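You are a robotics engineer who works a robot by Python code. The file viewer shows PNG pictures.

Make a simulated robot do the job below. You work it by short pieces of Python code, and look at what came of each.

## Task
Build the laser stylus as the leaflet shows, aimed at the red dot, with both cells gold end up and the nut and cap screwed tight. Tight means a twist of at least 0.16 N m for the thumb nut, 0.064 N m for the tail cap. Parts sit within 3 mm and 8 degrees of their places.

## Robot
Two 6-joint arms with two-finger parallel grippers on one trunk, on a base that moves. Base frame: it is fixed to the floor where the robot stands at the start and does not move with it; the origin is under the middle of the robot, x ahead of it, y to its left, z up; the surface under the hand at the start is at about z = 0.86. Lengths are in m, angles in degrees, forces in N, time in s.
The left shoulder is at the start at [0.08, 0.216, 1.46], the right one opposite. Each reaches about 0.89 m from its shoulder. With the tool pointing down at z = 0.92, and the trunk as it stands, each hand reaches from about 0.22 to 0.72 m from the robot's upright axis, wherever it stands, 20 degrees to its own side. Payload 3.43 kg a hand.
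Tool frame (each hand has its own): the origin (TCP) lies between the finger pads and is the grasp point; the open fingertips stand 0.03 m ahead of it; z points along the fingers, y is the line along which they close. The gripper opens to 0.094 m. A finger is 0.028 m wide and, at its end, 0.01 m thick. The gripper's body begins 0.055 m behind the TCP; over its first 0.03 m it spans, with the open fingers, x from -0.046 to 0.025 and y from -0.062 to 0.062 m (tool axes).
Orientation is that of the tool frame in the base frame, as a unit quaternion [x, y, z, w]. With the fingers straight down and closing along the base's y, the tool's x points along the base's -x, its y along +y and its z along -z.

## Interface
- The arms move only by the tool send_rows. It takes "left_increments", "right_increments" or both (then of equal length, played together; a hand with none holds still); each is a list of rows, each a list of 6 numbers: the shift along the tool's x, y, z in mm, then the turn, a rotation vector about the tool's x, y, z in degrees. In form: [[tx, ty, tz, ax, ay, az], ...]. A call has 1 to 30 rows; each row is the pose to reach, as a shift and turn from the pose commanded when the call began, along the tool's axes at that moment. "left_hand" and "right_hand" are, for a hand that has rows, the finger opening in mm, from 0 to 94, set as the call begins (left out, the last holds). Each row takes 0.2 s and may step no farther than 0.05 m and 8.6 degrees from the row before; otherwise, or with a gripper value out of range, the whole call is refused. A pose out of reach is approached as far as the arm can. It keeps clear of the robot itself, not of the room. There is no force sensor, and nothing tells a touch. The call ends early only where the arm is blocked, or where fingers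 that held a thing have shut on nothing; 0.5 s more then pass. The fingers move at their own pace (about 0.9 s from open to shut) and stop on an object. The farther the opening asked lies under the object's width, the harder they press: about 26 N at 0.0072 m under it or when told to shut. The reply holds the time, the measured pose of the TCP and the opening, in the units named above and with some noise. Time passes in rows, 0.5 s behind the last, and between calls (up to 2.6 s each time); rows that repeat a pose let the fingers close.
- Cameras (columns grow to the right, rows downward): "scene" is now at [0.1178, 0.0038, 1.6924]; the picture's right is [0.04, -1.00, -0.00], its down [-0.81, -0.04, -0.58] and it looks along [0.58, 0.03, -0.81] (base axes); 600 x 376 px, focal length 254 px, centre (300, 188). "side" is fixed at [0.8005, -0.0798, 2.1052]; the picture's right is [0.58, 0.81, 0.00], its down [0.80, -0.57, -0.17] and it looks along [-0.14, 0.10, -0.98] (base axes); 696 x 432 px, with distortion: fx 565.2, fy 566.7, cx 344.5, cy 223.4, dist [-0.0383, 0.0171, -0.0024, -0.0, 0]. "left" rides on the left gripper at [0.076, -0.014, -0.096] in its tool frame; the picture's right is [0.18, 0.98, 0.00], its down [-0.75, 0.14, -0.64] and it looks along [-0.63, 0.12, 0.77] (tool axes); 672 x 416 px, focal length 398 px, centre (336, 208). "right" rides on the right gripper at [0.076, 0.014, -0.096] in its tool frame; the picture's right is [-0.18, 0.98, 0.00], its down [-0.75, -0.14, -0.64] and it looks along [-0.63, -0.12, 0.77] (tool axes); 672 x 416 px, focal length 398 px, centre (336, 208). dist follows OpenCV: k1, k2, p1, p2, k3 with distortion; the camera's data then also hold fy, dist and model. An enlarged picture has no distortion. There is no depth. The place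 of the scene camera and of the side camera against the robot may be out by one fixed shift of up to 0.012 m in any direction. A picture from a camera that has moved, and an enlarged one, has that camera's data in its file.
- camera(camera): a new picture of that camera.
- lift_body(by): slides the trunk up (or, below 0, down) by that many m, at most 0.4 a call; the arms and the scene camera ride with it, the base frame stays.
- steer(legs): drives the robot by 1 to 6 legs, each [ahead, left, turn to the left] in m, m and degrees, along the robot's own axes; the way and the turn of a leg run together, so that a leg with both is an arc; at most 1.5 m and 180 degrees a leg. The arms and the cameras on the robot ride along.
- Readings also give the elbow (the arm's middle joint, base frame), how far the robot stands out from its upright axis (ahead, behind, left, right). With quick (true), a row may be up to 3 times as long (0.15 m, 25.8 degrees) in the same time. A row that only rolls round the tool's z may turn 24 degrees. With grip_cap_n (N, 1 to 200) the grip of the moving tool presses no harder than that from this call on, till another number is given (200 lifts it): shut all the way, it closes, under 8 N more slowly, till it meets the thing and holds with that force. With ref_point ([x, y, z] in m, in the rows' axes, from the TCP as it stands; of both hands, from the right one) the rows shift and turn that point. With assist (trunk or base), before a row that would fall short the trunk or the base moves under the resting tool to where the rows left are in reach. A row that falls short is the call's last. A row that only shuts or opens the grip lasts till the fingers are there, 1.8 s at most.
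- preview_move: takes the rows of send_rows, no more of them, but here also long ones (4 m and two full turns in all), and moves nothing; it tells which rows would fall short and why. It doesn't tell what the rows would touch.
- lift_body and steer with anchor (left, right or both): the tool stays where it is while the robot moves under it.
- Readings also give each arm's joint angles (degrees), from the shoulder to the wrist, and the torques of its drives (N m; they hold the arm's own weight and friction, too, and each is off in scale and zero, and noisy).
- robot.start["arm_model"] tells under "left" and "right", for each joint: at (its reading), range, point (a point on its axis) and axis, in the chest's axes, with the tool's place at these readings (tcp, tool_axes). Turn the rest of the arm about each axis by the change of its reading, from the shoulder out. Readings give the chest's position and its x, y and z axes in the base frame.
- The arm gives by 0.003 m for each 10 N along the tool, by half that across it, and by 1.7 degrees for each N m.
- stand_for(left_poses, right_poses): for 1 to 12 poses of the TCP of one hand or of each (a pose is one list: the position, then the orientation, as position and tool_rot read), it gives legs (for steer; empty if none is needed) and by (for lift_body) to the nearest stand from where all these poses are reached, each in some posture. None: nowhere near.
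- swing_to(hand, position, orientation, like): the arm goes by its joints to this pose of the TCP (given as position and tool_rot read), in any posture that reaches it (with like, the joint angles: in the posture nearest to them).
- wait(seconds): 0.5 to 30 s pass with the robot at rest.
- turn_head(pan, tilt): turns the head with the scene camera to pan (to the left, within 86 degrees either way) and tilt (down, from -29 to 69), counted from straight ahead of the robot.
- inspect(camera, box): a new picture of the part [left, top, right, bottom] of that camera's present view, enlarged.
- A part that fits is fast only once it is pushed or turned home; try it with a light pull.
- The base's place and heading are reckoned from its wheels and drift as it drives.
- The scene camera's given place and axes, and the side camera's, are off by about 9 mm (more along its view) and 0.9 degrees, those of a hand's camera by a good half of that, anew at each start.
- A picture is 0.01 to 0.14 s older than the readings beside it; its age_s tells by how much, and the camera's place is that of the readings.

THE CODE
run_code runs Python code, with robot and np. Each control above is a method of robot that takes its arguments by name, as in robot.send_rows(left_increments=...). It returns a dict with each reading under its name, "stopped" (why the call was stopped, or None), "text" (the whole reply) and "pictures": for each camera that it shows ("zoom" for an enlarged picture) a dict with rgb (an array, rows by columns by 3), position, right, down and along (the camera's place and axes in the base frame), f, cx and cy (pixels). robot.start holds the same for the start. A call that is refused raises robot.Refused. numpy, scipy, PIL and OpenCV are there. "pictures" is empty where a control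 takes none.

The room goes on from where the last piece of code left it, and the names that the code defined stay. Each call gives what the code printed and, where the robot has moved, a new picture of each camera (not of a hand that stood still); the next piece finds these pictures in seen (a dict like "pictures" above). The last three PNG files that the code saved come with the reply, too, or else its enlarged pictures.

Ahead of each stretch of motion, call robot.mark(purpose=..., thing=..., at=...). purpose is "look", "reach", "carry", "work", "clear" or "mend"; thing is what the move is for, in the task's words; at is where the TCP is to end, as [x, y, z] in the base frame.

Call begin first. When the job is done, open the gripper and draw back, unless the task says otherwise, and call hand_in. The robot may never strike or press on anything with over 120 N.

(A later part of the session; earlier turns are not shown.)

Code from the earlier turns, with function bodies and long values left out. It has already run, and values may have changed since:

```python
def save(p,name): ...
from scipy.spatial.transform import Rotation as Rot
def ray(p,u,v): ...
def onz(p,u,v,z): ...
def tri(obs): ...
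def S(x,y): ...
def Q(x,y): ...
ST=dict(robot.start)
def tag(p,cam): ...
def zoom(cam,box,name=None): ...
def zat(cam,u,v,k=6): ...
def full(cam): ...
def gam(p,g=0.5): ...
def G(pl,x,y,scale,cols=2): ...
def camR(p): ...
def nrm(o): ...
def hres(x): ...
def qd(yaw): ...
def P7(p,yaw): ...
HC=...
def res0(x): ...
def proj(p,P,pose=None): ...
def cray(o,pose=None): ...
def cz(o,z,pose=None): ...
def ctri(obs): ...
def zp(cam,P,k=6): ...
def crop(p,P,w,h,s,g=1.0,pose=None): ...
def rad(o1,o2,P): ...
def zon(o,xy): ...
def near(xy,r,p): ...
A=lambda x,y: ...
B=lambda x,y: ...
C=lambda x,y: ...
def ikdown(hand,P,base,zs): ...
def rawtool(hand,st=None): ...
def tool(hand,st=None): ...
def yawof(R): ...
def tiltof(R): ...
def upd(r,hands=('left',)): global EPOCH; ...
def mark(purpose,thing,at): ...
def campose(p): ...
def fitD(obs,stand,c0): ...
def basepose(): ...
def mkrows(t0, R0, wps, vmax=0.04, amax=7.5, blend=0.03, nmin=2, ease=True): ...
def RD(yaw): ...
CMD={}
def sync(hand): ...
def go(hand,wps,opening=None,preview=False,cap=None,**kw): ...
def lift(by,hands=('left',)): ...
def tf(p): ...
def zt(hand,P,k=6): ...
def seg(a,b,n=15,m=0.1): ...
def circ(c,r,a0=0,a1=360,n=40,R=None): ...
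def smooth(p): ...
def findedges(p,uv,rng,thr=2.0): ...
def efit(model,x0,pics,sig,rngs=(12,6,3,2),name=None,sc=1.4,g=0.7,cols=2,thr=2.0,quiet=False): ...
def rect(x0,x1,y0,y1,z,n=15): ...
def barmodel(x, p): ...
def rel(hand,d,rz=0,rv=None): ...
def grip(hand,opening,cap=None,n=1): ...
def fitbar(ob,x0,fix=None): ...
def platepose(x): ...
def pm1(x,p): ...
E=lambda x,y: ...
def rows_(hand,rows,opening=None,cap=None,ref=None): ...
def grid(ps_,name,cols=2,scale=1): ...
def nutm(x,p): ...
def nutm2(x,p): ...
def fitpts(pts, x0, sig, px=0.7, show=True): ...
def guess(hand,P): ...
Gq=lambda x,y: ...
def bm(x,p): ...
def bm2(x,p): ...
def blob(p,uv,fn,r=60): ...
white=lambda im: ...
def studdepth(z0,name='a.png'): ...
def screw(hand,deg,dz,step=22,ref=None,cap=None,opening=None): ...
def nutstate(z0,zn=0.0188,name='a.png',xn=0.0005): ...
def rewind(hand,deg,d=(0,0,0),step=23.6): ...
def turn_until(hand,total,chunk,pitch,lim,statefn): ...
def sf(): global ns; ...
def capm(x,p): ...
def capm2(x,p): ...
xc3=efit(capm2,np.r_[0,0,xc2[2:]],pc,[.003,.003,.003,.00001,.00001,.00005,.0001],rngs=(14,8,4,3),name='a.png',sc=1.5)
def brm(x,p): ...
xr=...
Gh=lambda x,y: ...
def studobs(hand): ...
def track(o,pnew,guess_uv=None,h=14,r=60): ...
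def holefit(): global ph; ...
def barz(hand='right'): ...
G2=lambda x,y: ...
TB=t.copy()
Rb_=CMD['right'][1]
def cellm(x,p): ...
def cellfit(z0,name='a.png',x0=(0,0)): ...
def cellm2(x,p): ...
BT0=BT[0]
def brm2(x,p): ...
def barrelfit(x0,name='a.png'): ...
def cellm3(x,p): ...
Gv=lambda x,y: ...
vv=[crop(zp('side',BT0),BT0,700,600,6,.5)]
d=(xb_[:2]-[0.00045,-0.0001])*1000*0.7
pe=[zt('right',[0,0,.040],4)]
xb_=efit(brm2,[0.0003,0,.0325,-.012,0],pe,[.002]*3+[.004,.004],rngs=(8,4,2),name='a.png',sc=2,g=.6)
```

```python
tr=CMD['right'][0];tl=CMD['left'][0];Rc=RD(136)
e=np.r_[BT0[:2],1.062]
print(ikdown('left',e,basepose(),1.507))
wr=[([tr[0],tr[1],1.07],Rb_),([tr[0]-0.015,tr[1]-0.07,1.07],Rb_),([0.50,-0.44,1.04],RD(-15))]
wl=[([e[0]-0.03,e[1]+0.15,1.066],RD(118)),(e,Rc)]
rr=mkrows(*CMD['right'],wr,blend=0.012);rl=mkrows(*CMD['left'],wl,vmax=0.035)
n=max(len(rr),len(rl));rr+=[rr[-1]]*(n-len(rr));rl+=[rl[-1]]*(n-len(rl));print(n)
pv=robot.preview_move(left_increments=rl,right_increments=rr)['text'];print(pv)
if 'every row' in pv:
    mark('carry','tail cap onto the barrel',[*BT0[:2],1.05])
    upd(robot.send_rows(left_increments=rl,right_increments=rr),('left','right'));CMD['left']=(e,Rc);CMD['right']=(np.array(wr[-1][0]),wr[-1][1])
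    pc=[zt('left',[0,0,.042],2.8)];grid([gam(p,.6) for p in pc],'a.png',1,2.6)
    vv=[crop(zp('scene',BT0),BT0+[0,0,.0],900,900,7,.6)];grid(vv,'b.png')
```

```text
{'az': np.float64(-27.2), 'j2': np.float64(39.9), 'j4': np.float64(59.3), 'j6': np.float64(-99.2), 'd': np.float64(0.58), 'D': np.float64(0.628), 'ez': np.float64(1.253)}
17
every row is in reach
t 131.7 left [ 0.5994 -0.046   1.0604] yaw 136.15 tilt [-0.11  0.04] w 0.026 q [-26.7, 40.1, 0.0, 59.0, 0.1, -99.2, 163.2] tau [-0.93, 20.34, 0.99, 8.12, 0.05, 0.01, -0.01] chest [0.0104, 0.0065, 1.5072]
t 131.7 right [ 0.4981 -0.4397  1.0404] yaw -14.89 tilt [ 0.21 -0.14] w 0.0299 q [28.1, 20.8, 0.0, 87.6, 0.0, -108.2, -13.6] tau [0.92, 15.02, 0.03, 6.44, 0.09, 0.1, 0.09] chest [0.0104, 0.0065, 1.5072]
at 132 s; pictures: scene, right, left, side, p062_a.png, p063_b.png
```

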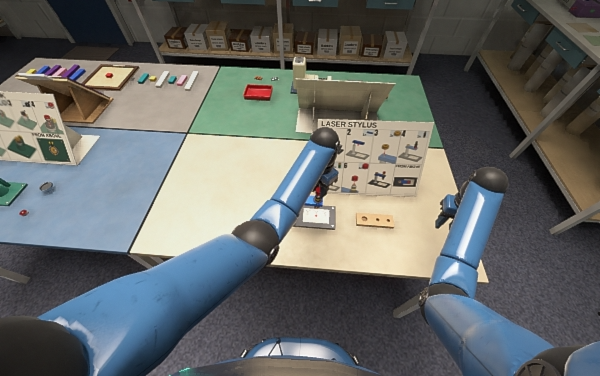

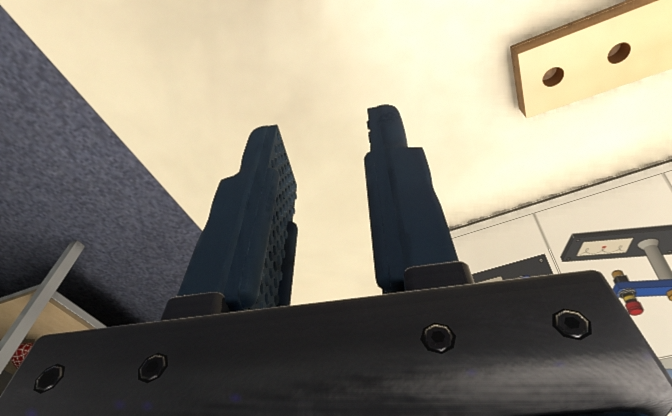

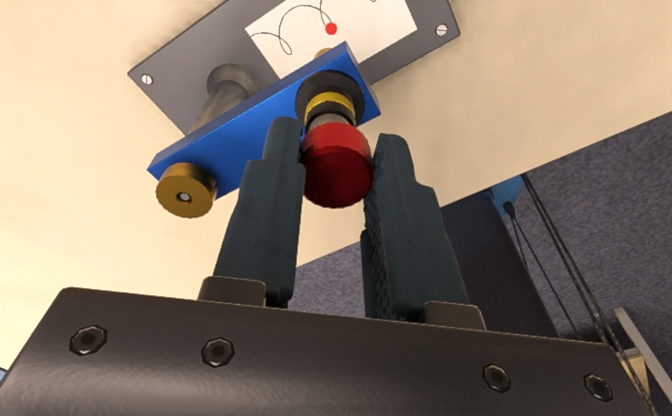

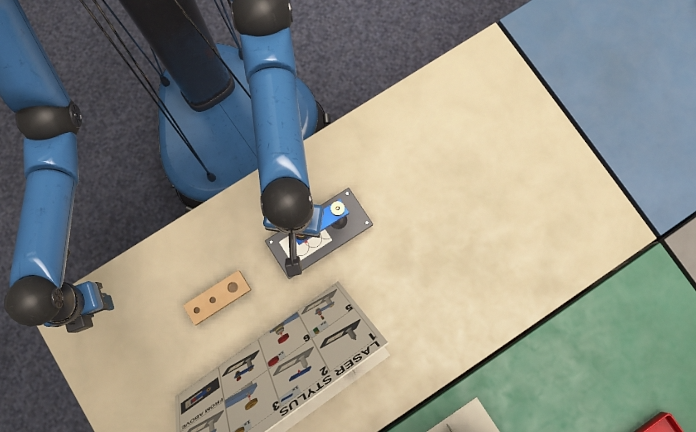

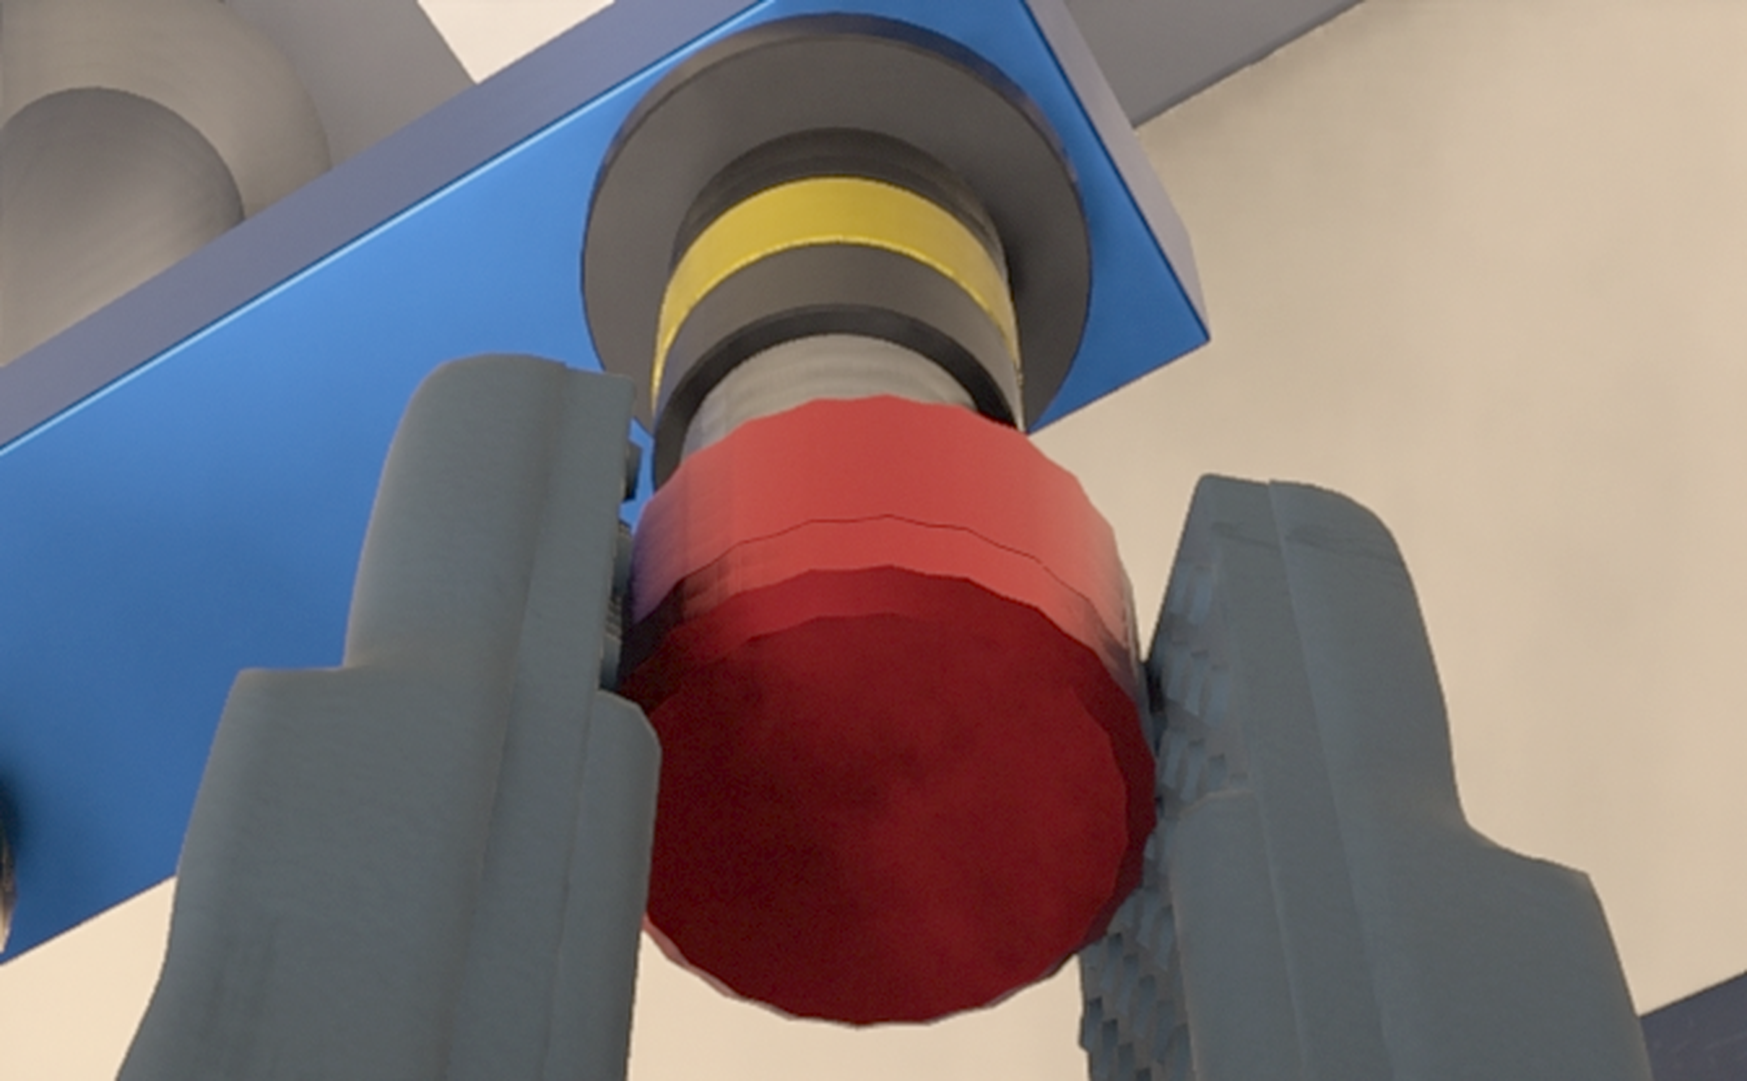

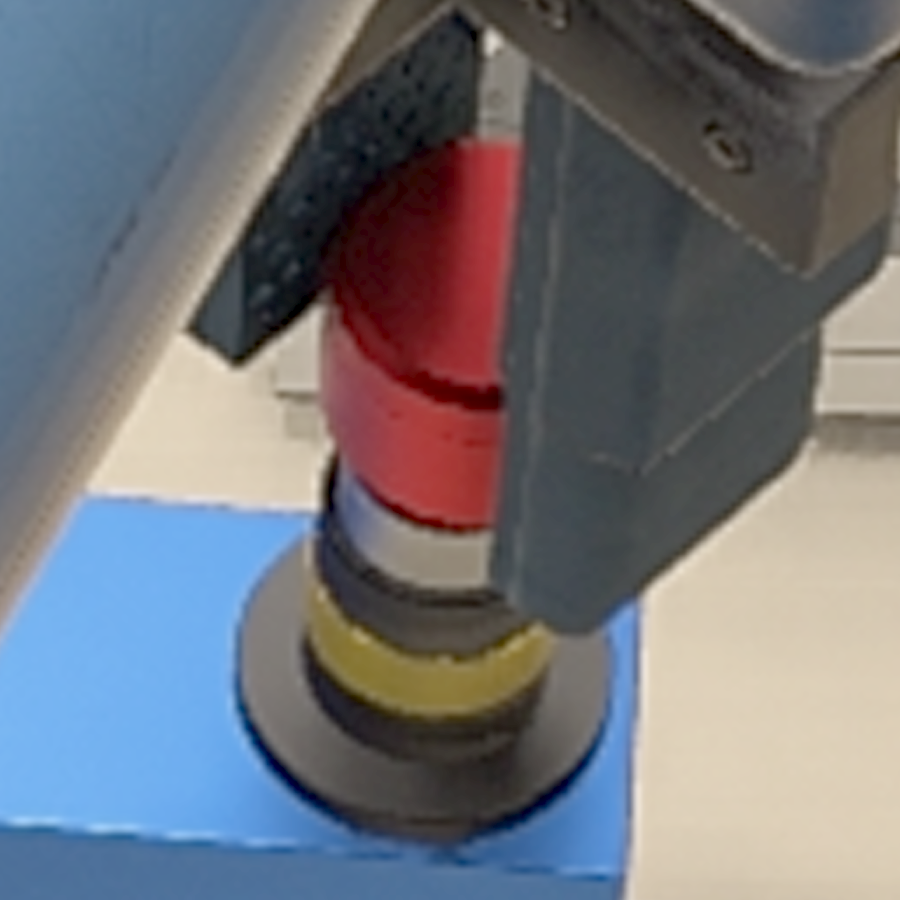

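```python
# learn the neck-foot circle from the right camera's last picture
def nfm(x,p):
    R=Rot.from_rotvec([xb_[3],xb_[4],0]).as_matrix();return [xb_[:3]+circ((0,0,x[0]),x[1],-55,45,30)@R.T]
NF=efit(nfm,[.008,.0088],pe,[.001,.0001],rngs=(4,2))
def brm3(x,p):
    R=Rot.from_rotvec([x[3],x[4],0]).as_matrix();r1,r2,zc,zc2,ry,zy1,zy2,zq=xr[6:14]
    cs=[circ((0,0,NF[0]),NF[1],-50,35,20),circ((0,0,zc),.016,-120,-105,10),circ((0,0,zc),.016,85,120,16),circ((0,0,zc2),.016,-85,-45,16),circ((0,0,zc2),.016,30,65,16),
        circ((0,0,zy1),ry,-60,45,24),circ((0,0,zy2),ry,-60,45,24)]
    return [x[:3]+c@R.T for c in cs]
c0=cz(G(pc,837,262,2.6,1),0.040+.0322)-[0,0,.0322];print(c0)
xb3=efit(brm3,np.r_[c0,0,0],[zt('left',[0,0,.06],4.5)],[.002]*3+[.01,.01],rngs=(8,4,2),name='a.png',sc=2,g=.6)
xc4=efit(capm2,xc3,[zt('left',[0,0,.023],4)],[.003,.003,.003,.00001,.00001,.00005,.0001],rngs=(6,4,3))
t,R=tool('left');tR,RR=tool('right',pe[0]['st']);print('expected barrel axis',R.T@RR@Rot.from_rotvec([xb_[3],xb_[4],0]).apply([0,0,1]),'fit',Rot.from_rotvec([xb3[3],xb3[4],0]).apply([0,0,1]),R.T@(BT0-t))
```

```text
n 30 mad px 0.05 
 x*1000 [7.89 8.81] 
 sd [0.11 0.05]
[ 0.0015 -0.0024  0.04  ]
n 91 mad px 0.39 
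 x*1000 [  1.57  -1.77  41.43   7.49 -60.64] 
 sd [0.08 0.1  0.14 2.9  1.62]
n 219 mad px 0.72 
 x*1000 [ 0.23  0.11 15.17 11.9  13.31  1.67 17.6 ] 
 sd [0.08 0.02 0.12 0.01 0.01 0.04 0.06]
expected barrel axis [-0.0097 -0.0094  0.9999] fit [-0.0606 -0.0075  0.9981] [-0.0017 -0.0016  0.0397]
at 132 s; pictures: p064_a.png
```

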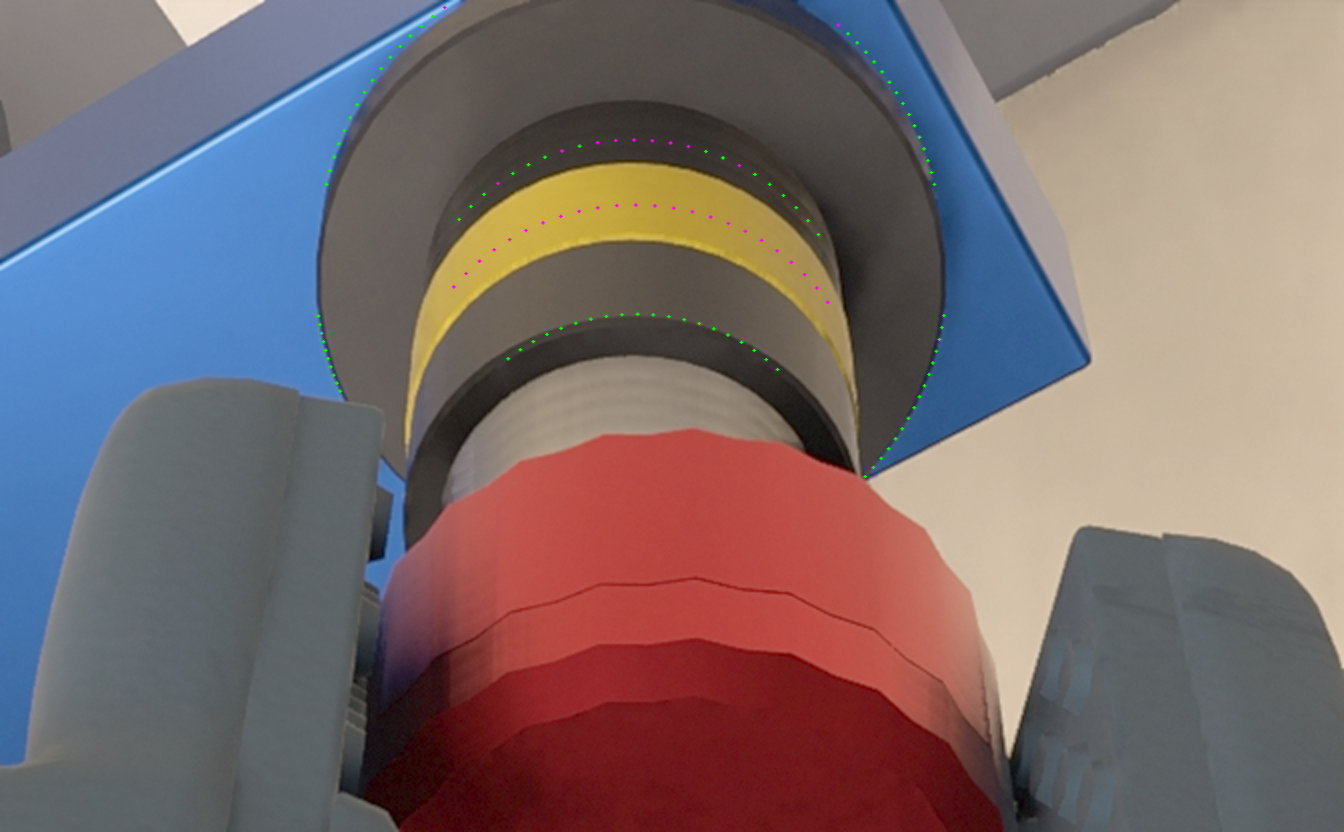

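```python
def bfit(x0,name='a.png',sc=1.5):
    return efit(brm3,x0,[zt('left',[0,0,x0[2]+.02],3.8)],[.002]*3+[.008,.008],rngs=(5,3,2),name=name,sc=sc,g=.6)
xb3=bfit([-.0005,-.002,.041,.009,-.009])
```

```text
n 126 mad px 0.26 
 x*1000 [-0.81 -1.57 41.73 11.45 -3.77] 
 sd [0.08 0.06 0.14 1.74 1.42]
at 132 s; pictures: p065_a.png
```

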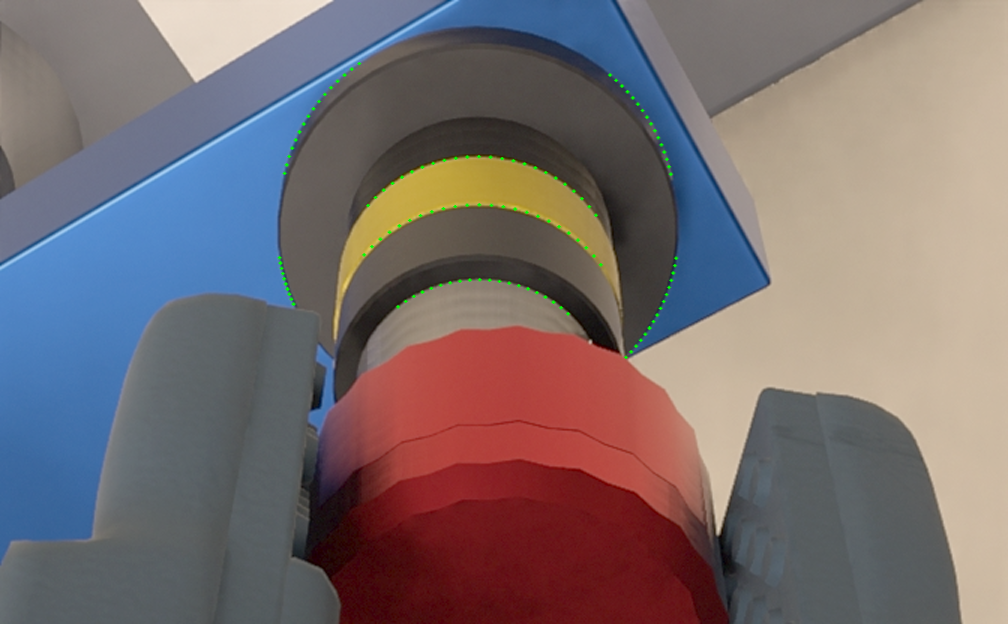

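```python
rows_('left',[[-.5,-.9,3,0,0,0],[-.8,-1.45,6,0,0,0],[-.8,-1.45,7.6,0,0,0]])
xb3=bfit([0,0,.034,.011,-.004]);print((xb3[:2]-[.00015,.00012])*1000)
```

```text
t 132.7 left [ 0.6003 -0.0434  1.0549] yaw 136.15 tilt [-0.11  0.04] w 0.026 q [-26.4, 40.0, 0.0, 57.7, 0.1, -97.9, 163.0] tau [-1.48, 20.56, 0.95, 7.97, -0.02, -0.02, 0.04] chest [0.0102, 0.0063, 1.5072]
reading - command mm [ 0.7 -1.4  0.5]
n 111 mad px 0.20 
 x*1000 [-0.21  0.91 34.16 12.63  0.02] 
 sd [0.08 0.06 0.14 1.97 1.74]
[-0.355   0.7906]
at 133 s; pictures: scene, left, side, p066_a.png
```

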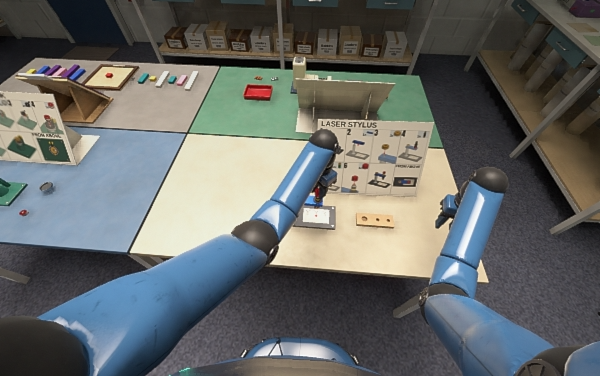

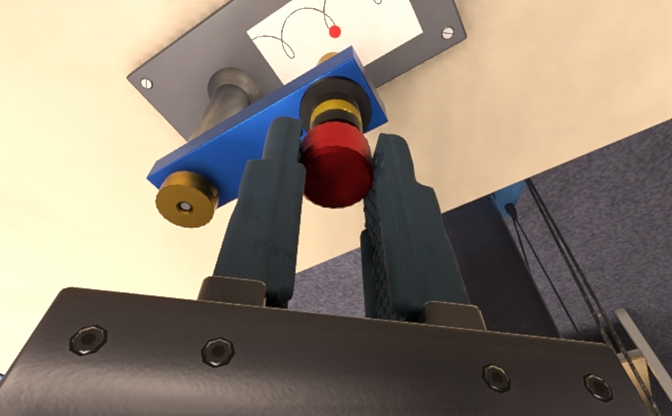

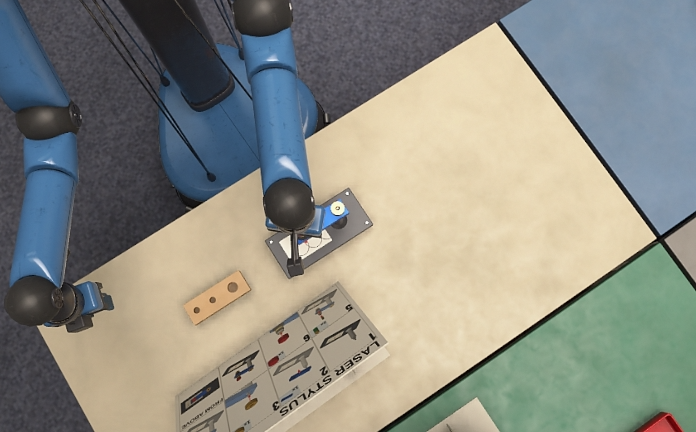

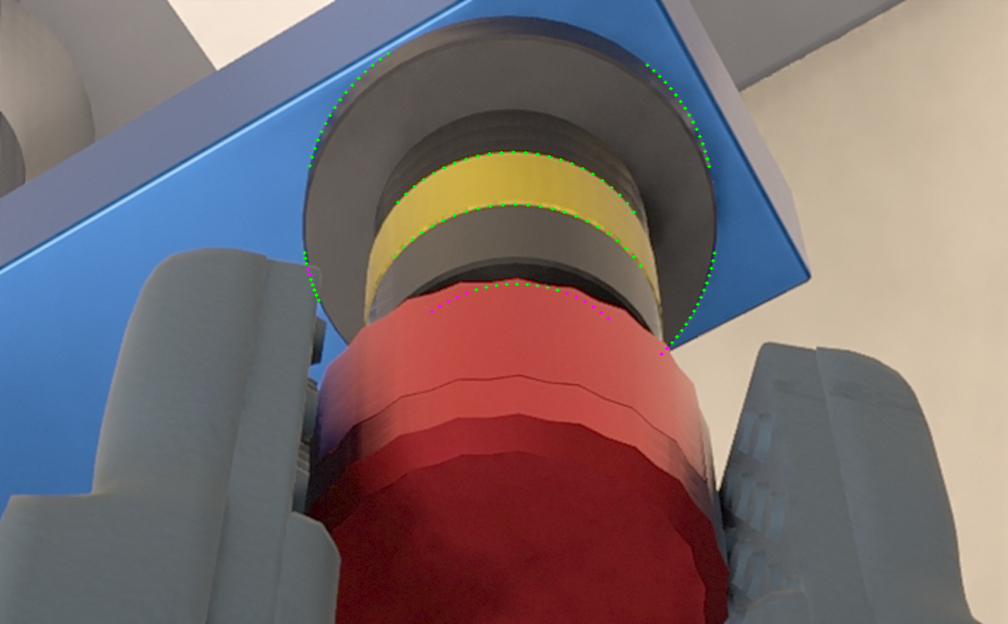

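```python
def brm3(x,p):
    R=Rot.from_rotvec([x[3],x[4],0]).as_matrix();r1,r2,zc,zc2,ry,zy1,zy2,zq=xr[6:14]
    cs=[circ((0,0,zc),.016,85,120,16),circ((0,0,zc2),.016,-88,-45,16),circ((0,0,zc2),.016,30,68,16),
        circ((0,0,zy1),ry,-60,45,24),circ((0,0,zy2),ry,-60,45,24)]
    return [x[:3]+c@R.T for c in cs]
rows_('left',[[-.25,.45,1,0,0,0],[-.25,.45,3,0,0,0],[-.25,.45,5,0,0,0]])
xb3=efit(brm3,[0,0.0002,.0295,.011,-.002],[zt('left',[0,0,.048],3.4)],[.002]*3+[.006,.006],rngs=(10,5,3,2),name='a.png',sc=1.5,g=.6)
```

```text
t 133.7 left [ 0.6013 -0.0428  1.0497] yaw 136.15 tilt [-0.26 -0.02] w 0.026 q [-26.4, 40.0, 0.0, 57.0, 0.1, -97.1, 162.9] tau [-1.02, 20.86, 1.16, 8.17, -0.12, 0.03, 0.02] chest [0.0103, 0.0062, 1.5072]
reading - command mm [ 2.2 -0.7  0.3]
n 94 mad px 0.20 
 x*1000 [ 0.07  0.46 29.16 -0.81  7.08] 
 sd [0.12 0.06 0.2  2.08 2.26]
at 134 s; pictures: scene, left, side, p067_a.png
```

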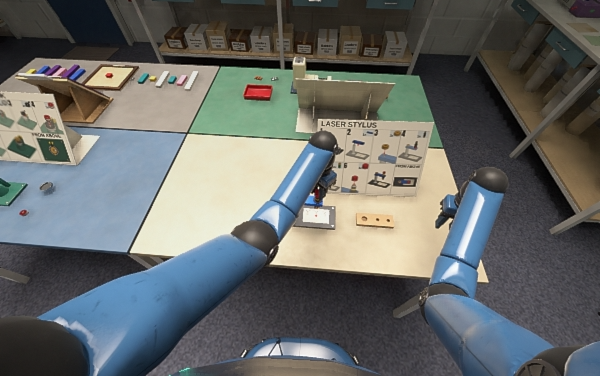

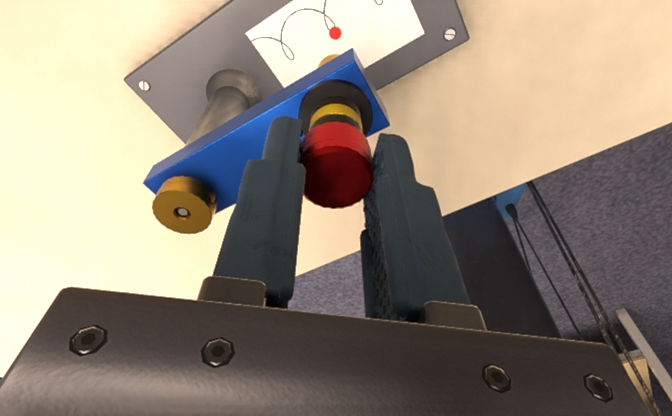

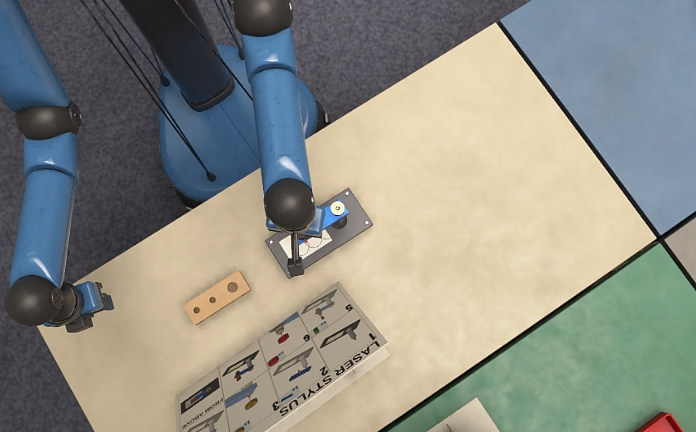

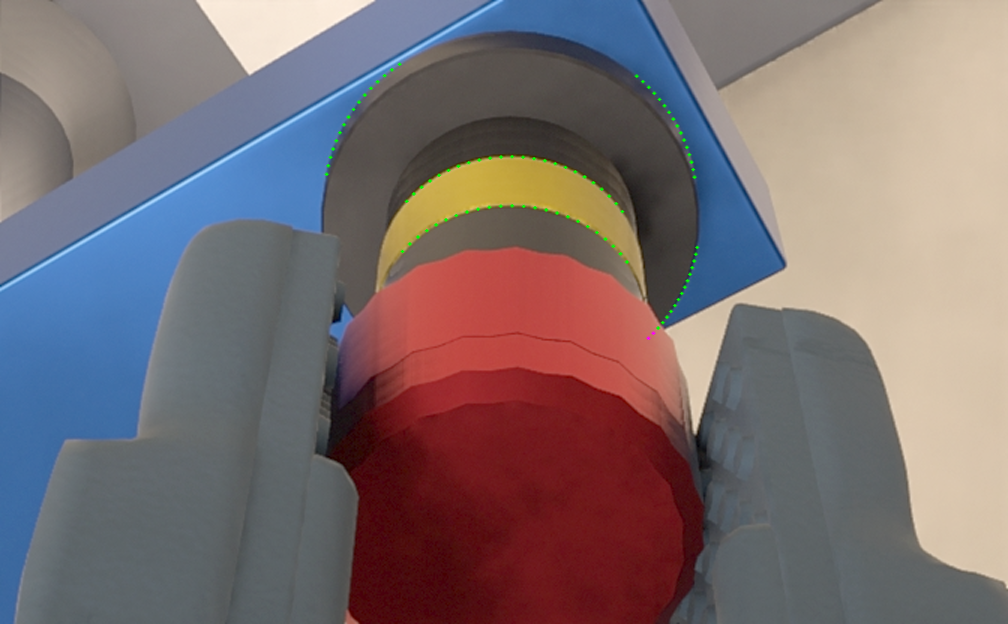

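```python
def capstate(name=None):
    global xb3,xc4
    xb3=efit(brm3,np.r_[xb3[:3],0,0.003],[zt('left',[0,0,.048],3.4)],[.001,.001,.002]+[.004,.004],rngs=(10,5,3,2),name=name,sc=1.5,g=.6,quiet=True)
    xc4=efit(capm2,np.r_[xc4[:3],xc3[3:]],[zt('left',[0,0,.023],4)],[.001,.001,.001,.00001,.00001,.00002,.00002],rngs=(8,4,3),quiet=True)
    # depth of the neck in the cap, taken along the line of sight with both on one axis
    c=HC['left'][0];pb_=xb3[:3]+Rot.from_rotvec([xb3[3],xb3[4],0]).apply([0,0,.0155]);zb=c[2]+(pb_[2]-c[2])*(c[0]-xc4[0])/(c[0]-pb_[0])-.0155
    print('barrel',(xb3*1000).round(2),'cap',(xc4[:3]*1000).round(2),'engaged %.2f / %.2f'%(1000*(xc4[2]+.018-xb3[2]),1000*(xc4[2]+.018-zb)))
capstate()
rows_('left',[[0,.15,1.4,0,0,0],[0,.15,2.6,0,0,0]]);xb3[2]-=.001
capstate('a.png')
```

```text
barrel [ 0.08  0.46 29.16 -0.8   6.61] cap [ 0.21  0.11 15.27] engaged 4.12 / 4.17
t 134.2 left [ 0.5994 -0.0426  1.0487] yaw 136.15 tilt [-0.11  0.04] w 0.026 q [-26.4, 40.0, 0.0, 56.7, 0.1, -96.9, 163.0] tau [-1.5, 19.12, 1.19, 7.06, -0.14, 0.29, 0.06] chest [0.0099, 0.0062, 1.5073]
reading - command mm [ 0.4 -0.3  1.9]
barrel [-0.12  0.06 28.33  1.19 11.  ] cap [ 0.11  0.15 15.38] engaged 5.05 / 5.15
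at 134 s; pictures: scene, side, p068_a.png
```

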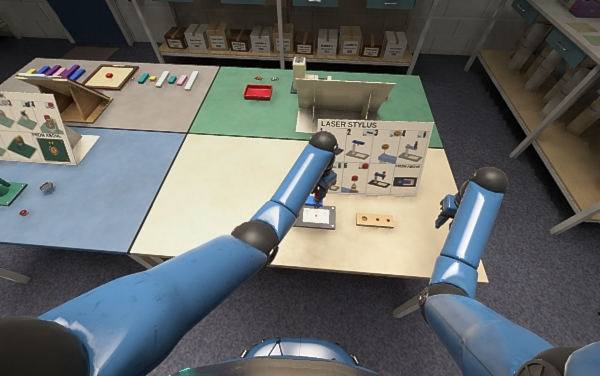

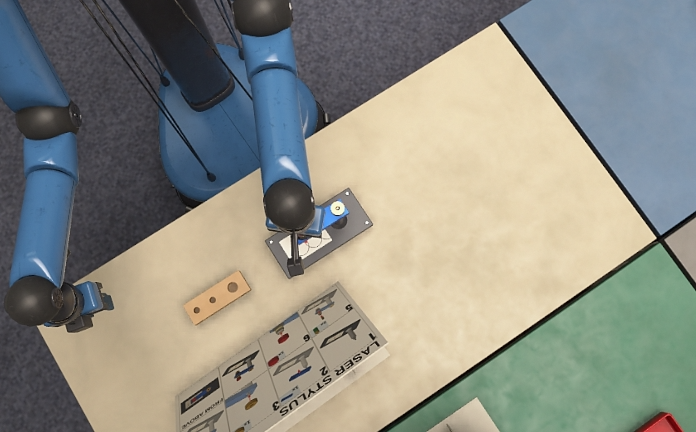

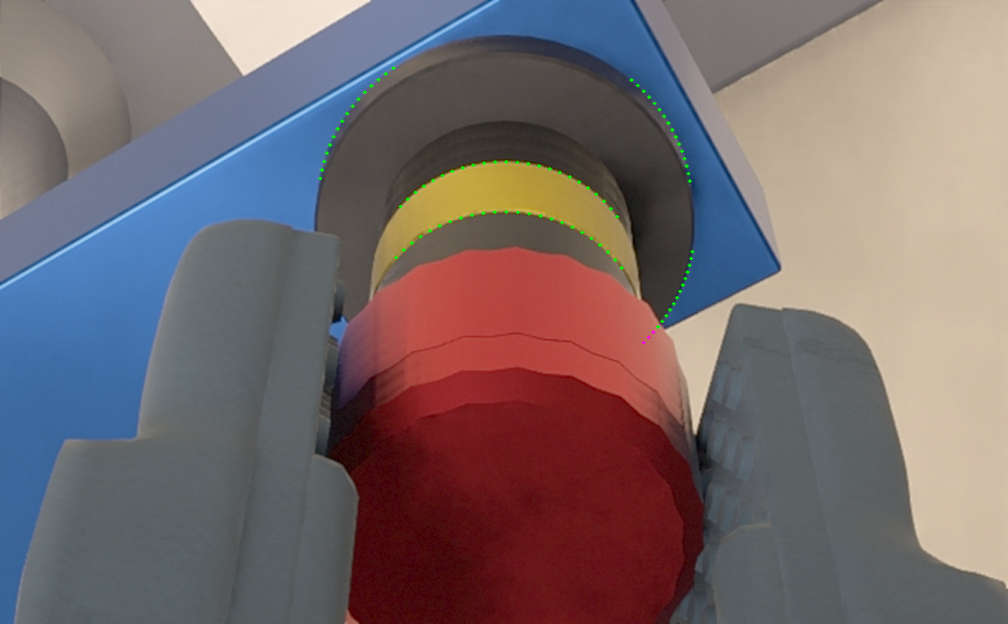

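```python
mark('work','tail cap',[*BT0[:2],1.046])
screw('left',110,0.5,cap=16);capstate()
if abs(ST['left_joint torques'][6]-0.03)<0.11: turn_until('left',220,110,1.0,0.11,capstate)
capstate('a.png')
```

```text
t 135.7 left [ 0.599 -0.043  1.048] yaw 25.93 tilt [0.01 0.47] w 0.0261 q [-26.7, 40.2, 0.0, 56.2, -0.4, -96.6, 53.0] tau [-1.61, 18.57, 1.07, 6.91, 0.02, 0.15, -0.03] chest [0.0098, 0.0062, 1.5072]
reading - command mm [-0.  -0.7  1.7] yaw cmd 26.00
barrel [  0.4    0.07  27.66   0.17 -12.36] cap [ 0.57 -0.01 14.6 ] engaged 4.94 / 5.55
t 137.1 left [ 0.5988 -0.0436  1.047 ] yaw -83.88 tilt [0.16 0.01] w 0.0261 q [-26.6, 39.7, 0.0, 57.1, -0.1, -96.7, -56.9] tau [-0.25, 17.9, 1.08, 6.61, -0.24, -0.04, 0.0] chest [0.01, 0.0061, 1.5072]
reading - command mm [-0.2 -1.3  1. ] yaw cmd -84.00
barrel [-0.01 -0.02 27.44 -1.78  2.14] cap [ 0.09  0.12 15.51] engaged 6.06 / 6.17
t 138.7 left [ 0.6    -0.0431  1.0466] yaw 165.81 tilt [0.03 0.23] w 0.0261 q [-26.6, 39.7, 0.0, 57.0, -0.3, -96.6, -167.1] tau [-0.4, 18.05, 1.01, 6.99, -0.27, -0.08, 0.01] chest [0.0088, 0.0048, 1.5068]
reading - command mm [ 1.  -0.8  0.9] yaw cmd 166.00
barrel [-0.23  0.11 27.54  1.73  4.17] cap [ 0.72 -0.03 14.41] engaged 4.87 / 6.42
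barrel [-0.23  0.11 27.53  1.61  4.28] cap [ 0.72 -0.03 14.42] engaged 4.89 / 6.41
at 139 s; pictures: scene, left, side, p069_a.png
```

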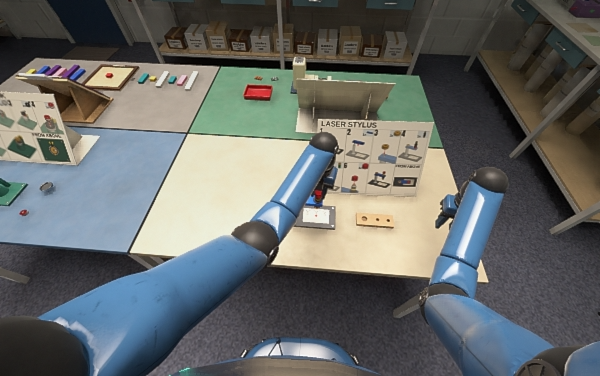

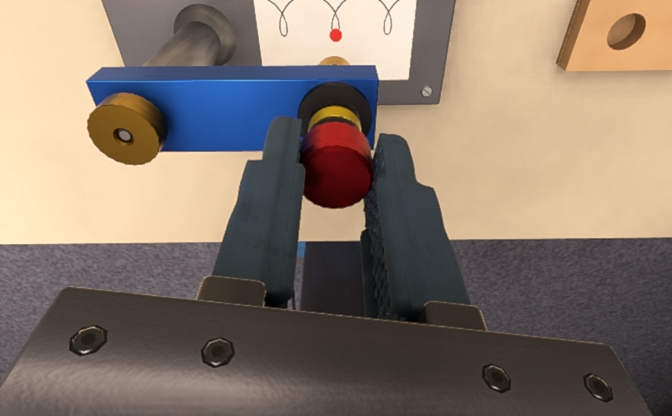

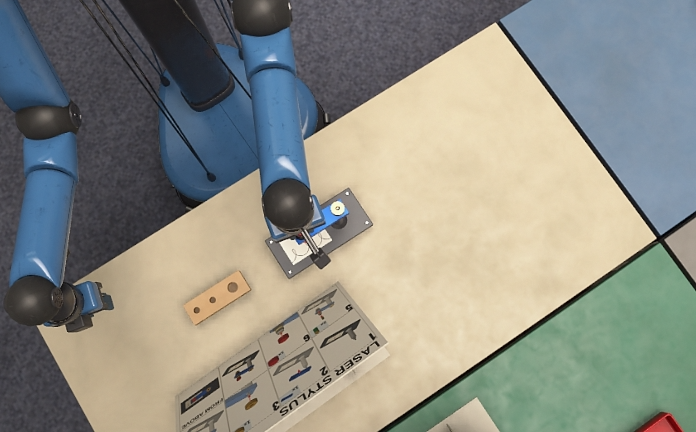

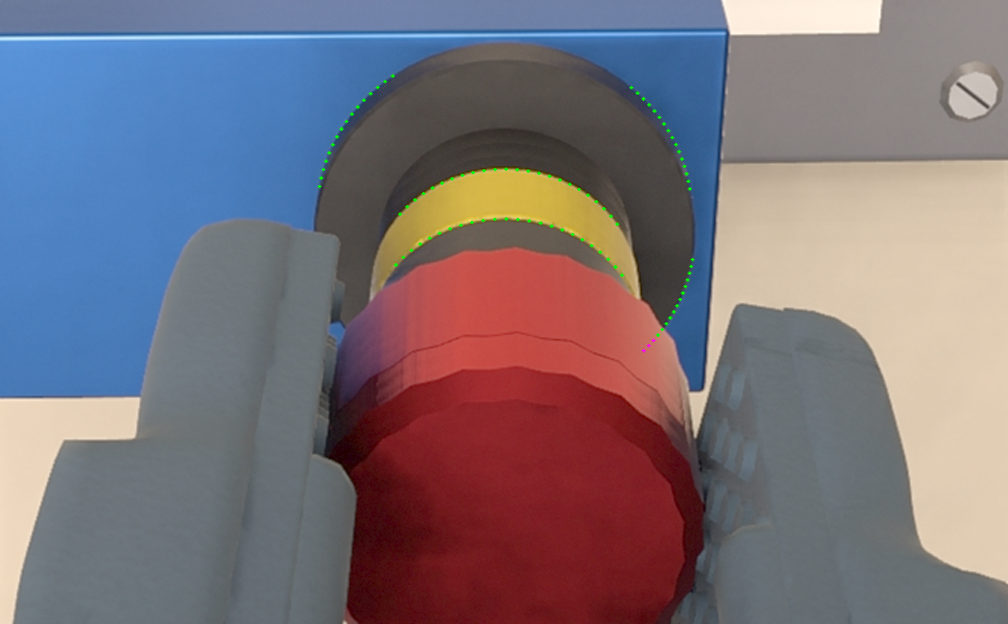

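```python
grip('left',36)
rewind('left',330,(0.1,0.1,-0.9))
capstate()
grip('left',0)
turn_until('left',330,165,1.6,0.11,capstate)
capstate('a.png')
```

```text
t 139.7 left [ 0.6001 -0.042   1.0436] yaw 165.81 tilt [0.03 0.23] w 0.0362 q [-26.5, 39.8, 0.0, 56.5, -0.2, -96.3, -167.2] tau [-1.34, 20.74, 0.9, 8.03, -0.05, -0.01, 0.06] chest [0.0092, 0.0063, 1.5076]
t 142.9 left [ 0.5995 -0.0421  1.047 ] yaw 136.15 tilt [-0.13  0.3 ] w 0.0362 q [-26.6, 39.9, 0.0, 56.7, -0.2, -96.8, 163.1] tau [-1.7, 20.69, 0.96, 7.71, -0.11, 0.0, 0.0] chest [0.0093, 0.0063, 1.5076]
reading - command mm [0.4 0.3 0.4]
barrel [ 0.26  0.89 27.38  8.89  6.02] cap [ 0.71  0.89 15.11] engaged 5.73 / 6.34
t 143.9 left [ 0.5993 -0.0422  1.0468] yaw 136.15 tilt [-0.13  0.3 ] w 0.0263 q [-26.6, 39.9, 0.0, 56.7, -0.2, -96.8, 163.1] tau [-1.77, 19.93, 0.97, 7.65, -0.12, -0.05, 0.03] chest [0.0092, 0.0064, 1.5076]
t 146.0 left [ 0.5999 -0.0431  1.046 ] yaw -29.35 tilt [0.17 0.19] w 0.0263 q [-26.6, 40.0, 0.0, 56.3, -0.2, -96.3, -2.3] tau [0.23, 18.14, 1.02, 6.79, -0.44, -0.3, 0.01] chest [0.0096, 0.0045, 1.5061]
reading - command mm [ 0.8 -0.7  0.1] yaw cmd -29.00
barrel [ 0.07 -0.15 26.22 -7.4   4.83] cap [-0.16  0.11 15.23] engaged 7.01 / 6.48
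t 148.1 left [ 0.5995 -0.0429  1.0455] yaw 165.92 tilt [0.06 0.45] w 0.0262 q [-26.7, 40.0, 0.0, 56.3, -0.4, -96.5, -167.0] tau [-1.34, 20.33, 1.0, 7.0, -0.16, 0.05, 0.04] chest [0.0101, 0.005, 1.506]
reading - command mm [ 0.4 -0.5  0.4] yaw cmd 166.00
barrel [-0.34  0.17 26.27  0.4   6.74] cap [ 0.43 -0.02 14.21] engaged 5.94 / 7.09
barrel [-0.32  0.17 26.24  0.52  6.24] cap [ 0.43 -0.02 14.21] engaged 5.98 / 7.10
at 148 s; pictures: scene, side, p070_a.png
```

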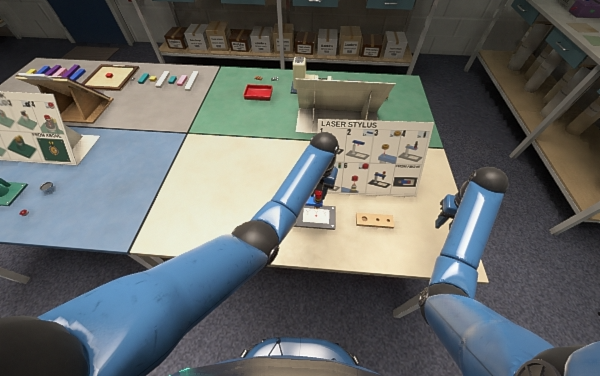

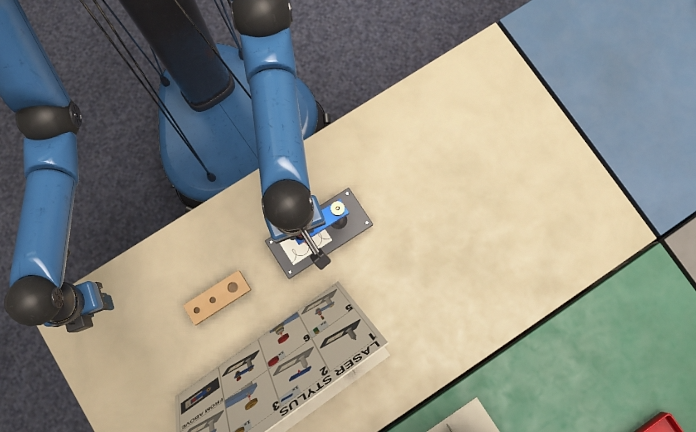

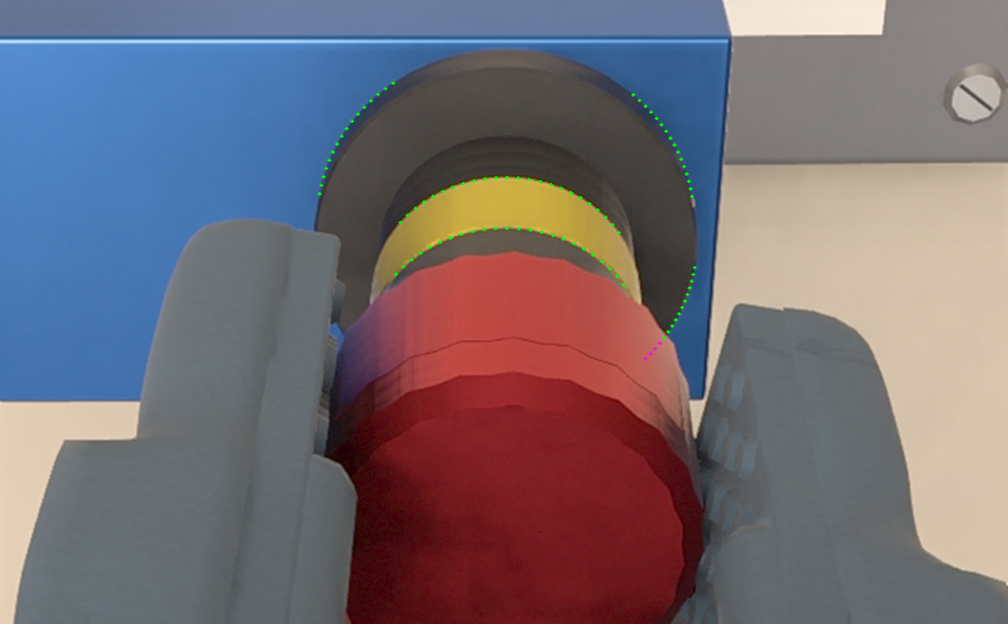

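```python
grip('left',36)
rewind('left',330,(0,0,-0.6))
grip('left',0)
snaps=[]
def cs2():
    capstate();snaps.append(crop(zt('left',[0,0,.036],5),[.008,0,.034],620,520,1.25,.6))
cs2()
turn_until('left',330,110,0.8,0.1,cs2)
grid(snaps,'a.png',2)
```

```text
t 148.7 left [ 0.5995 -0.0441  1.0455] yaw 165.92 tilt [0. 0.] w 0.0359 q [-26.6, 39.8, 0.0, 56.5, 0.0, -96.3, -167.1] tau [-0.93, 20.62, 1.07, 7.3, 0.04, 0.08, -0.01] chest [0.0097, 0.0056, 1.5068]
t 152.0 left [ 0.5991 -0.0432  1.045 ] yaw 136.04 tilt [-0.02  0.26] w 0.0359 q [-26.6, 39.9, 0.0, 56.5, -0.2, -96.5, 163.1] tau [-1.42, 19.85, 0.84, 7.84, 0.04, -0.07, -0.03] chest [0.0096, 0.0056, 1.5068]
reading - command mm [ 0.  -0.8 -0.7]
t 152.9 left [ 0.5998 -0.0407  1.0456] yaw 136.04 tilt [-0.13  0.3 ] w 0.0258 q [-26.5, 40.0, 0.0, 56.2, -0.2, -96.4, 163.1] tau [-1.36, 20.72, 0.99, 7.41, -0.03, 0.1, 0.06] chest [0.0093, 0.0056, 1.5068]
barrel [  0.33   0.11  25.4  -13.21   5.89] cap [ 0.6  -0.01 14.28] engaged 6.88 / 7.18
t 155.1 left [ 0.5993 -0.0441  1.0452] yaw 26.18 tilt [0.11 0.03] w 0.0257 q [-26.6, 39.5, 0.0, 57.3, 0.0, -96.6, 53.2] tau [-0.06, 21.34, 1.1, 7.57, -0.31, -0.22, 0.0] chest [0.0097, 0.0052, 1.5068]
reading - command mm [ 0.2 -1.7 -0.3] yaw cmd 26.00
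barrel [  0.91   0.07  24.9  -13.   -12.25] cap [ 0.95 -0.12 13.62] engaged 6.71 / 7.10
t 156.5 left [ 0.5999 -0.0436  1.0451] yaw -83.88 tilt [-0.08  0.08] w 0.0257 q [-26.6, 39.9, 0.0, 56.7, -0.1, -96.6, -56.9] tau [-0.48, 20.42, 1.01, 8.12, -0.56, -0.25, 0.06] chest [0.0098, 0.0052, 1.5068]
reading - command mm [ 0.8 -1.2 -0.1] yaw cmd -84.00
barrel [  0.63  -0.04  24.19 -10.4  -11.67] cap [ 0.87 -0.06 14.04] engaged 7.85 / 8.57
t 158.0 left [ 0.6004 -0.043   1.048 ] yaw 165.81 tilt [0.03 0.23] w 0.0257 q [-26.6, 40.0, 0.0, 56.5, -0.2, -96.5, -167.2] tau [-1.39, 22.12, 0.95, 8.0, -0.05, 0.13, 0.0] chest [0.0098, 0.0056, 1.5068]
reading - command mm [ 1.3 -0.6  3. ] yaw cmd 166.00
barrel [-0.05  0.19 25.01 -7.73 -2.83] cap [ 1.66 -0.24 12.72] engaged 5.71 / 8.70
at 158 s; pictures: scene, side, p071_a.png
```

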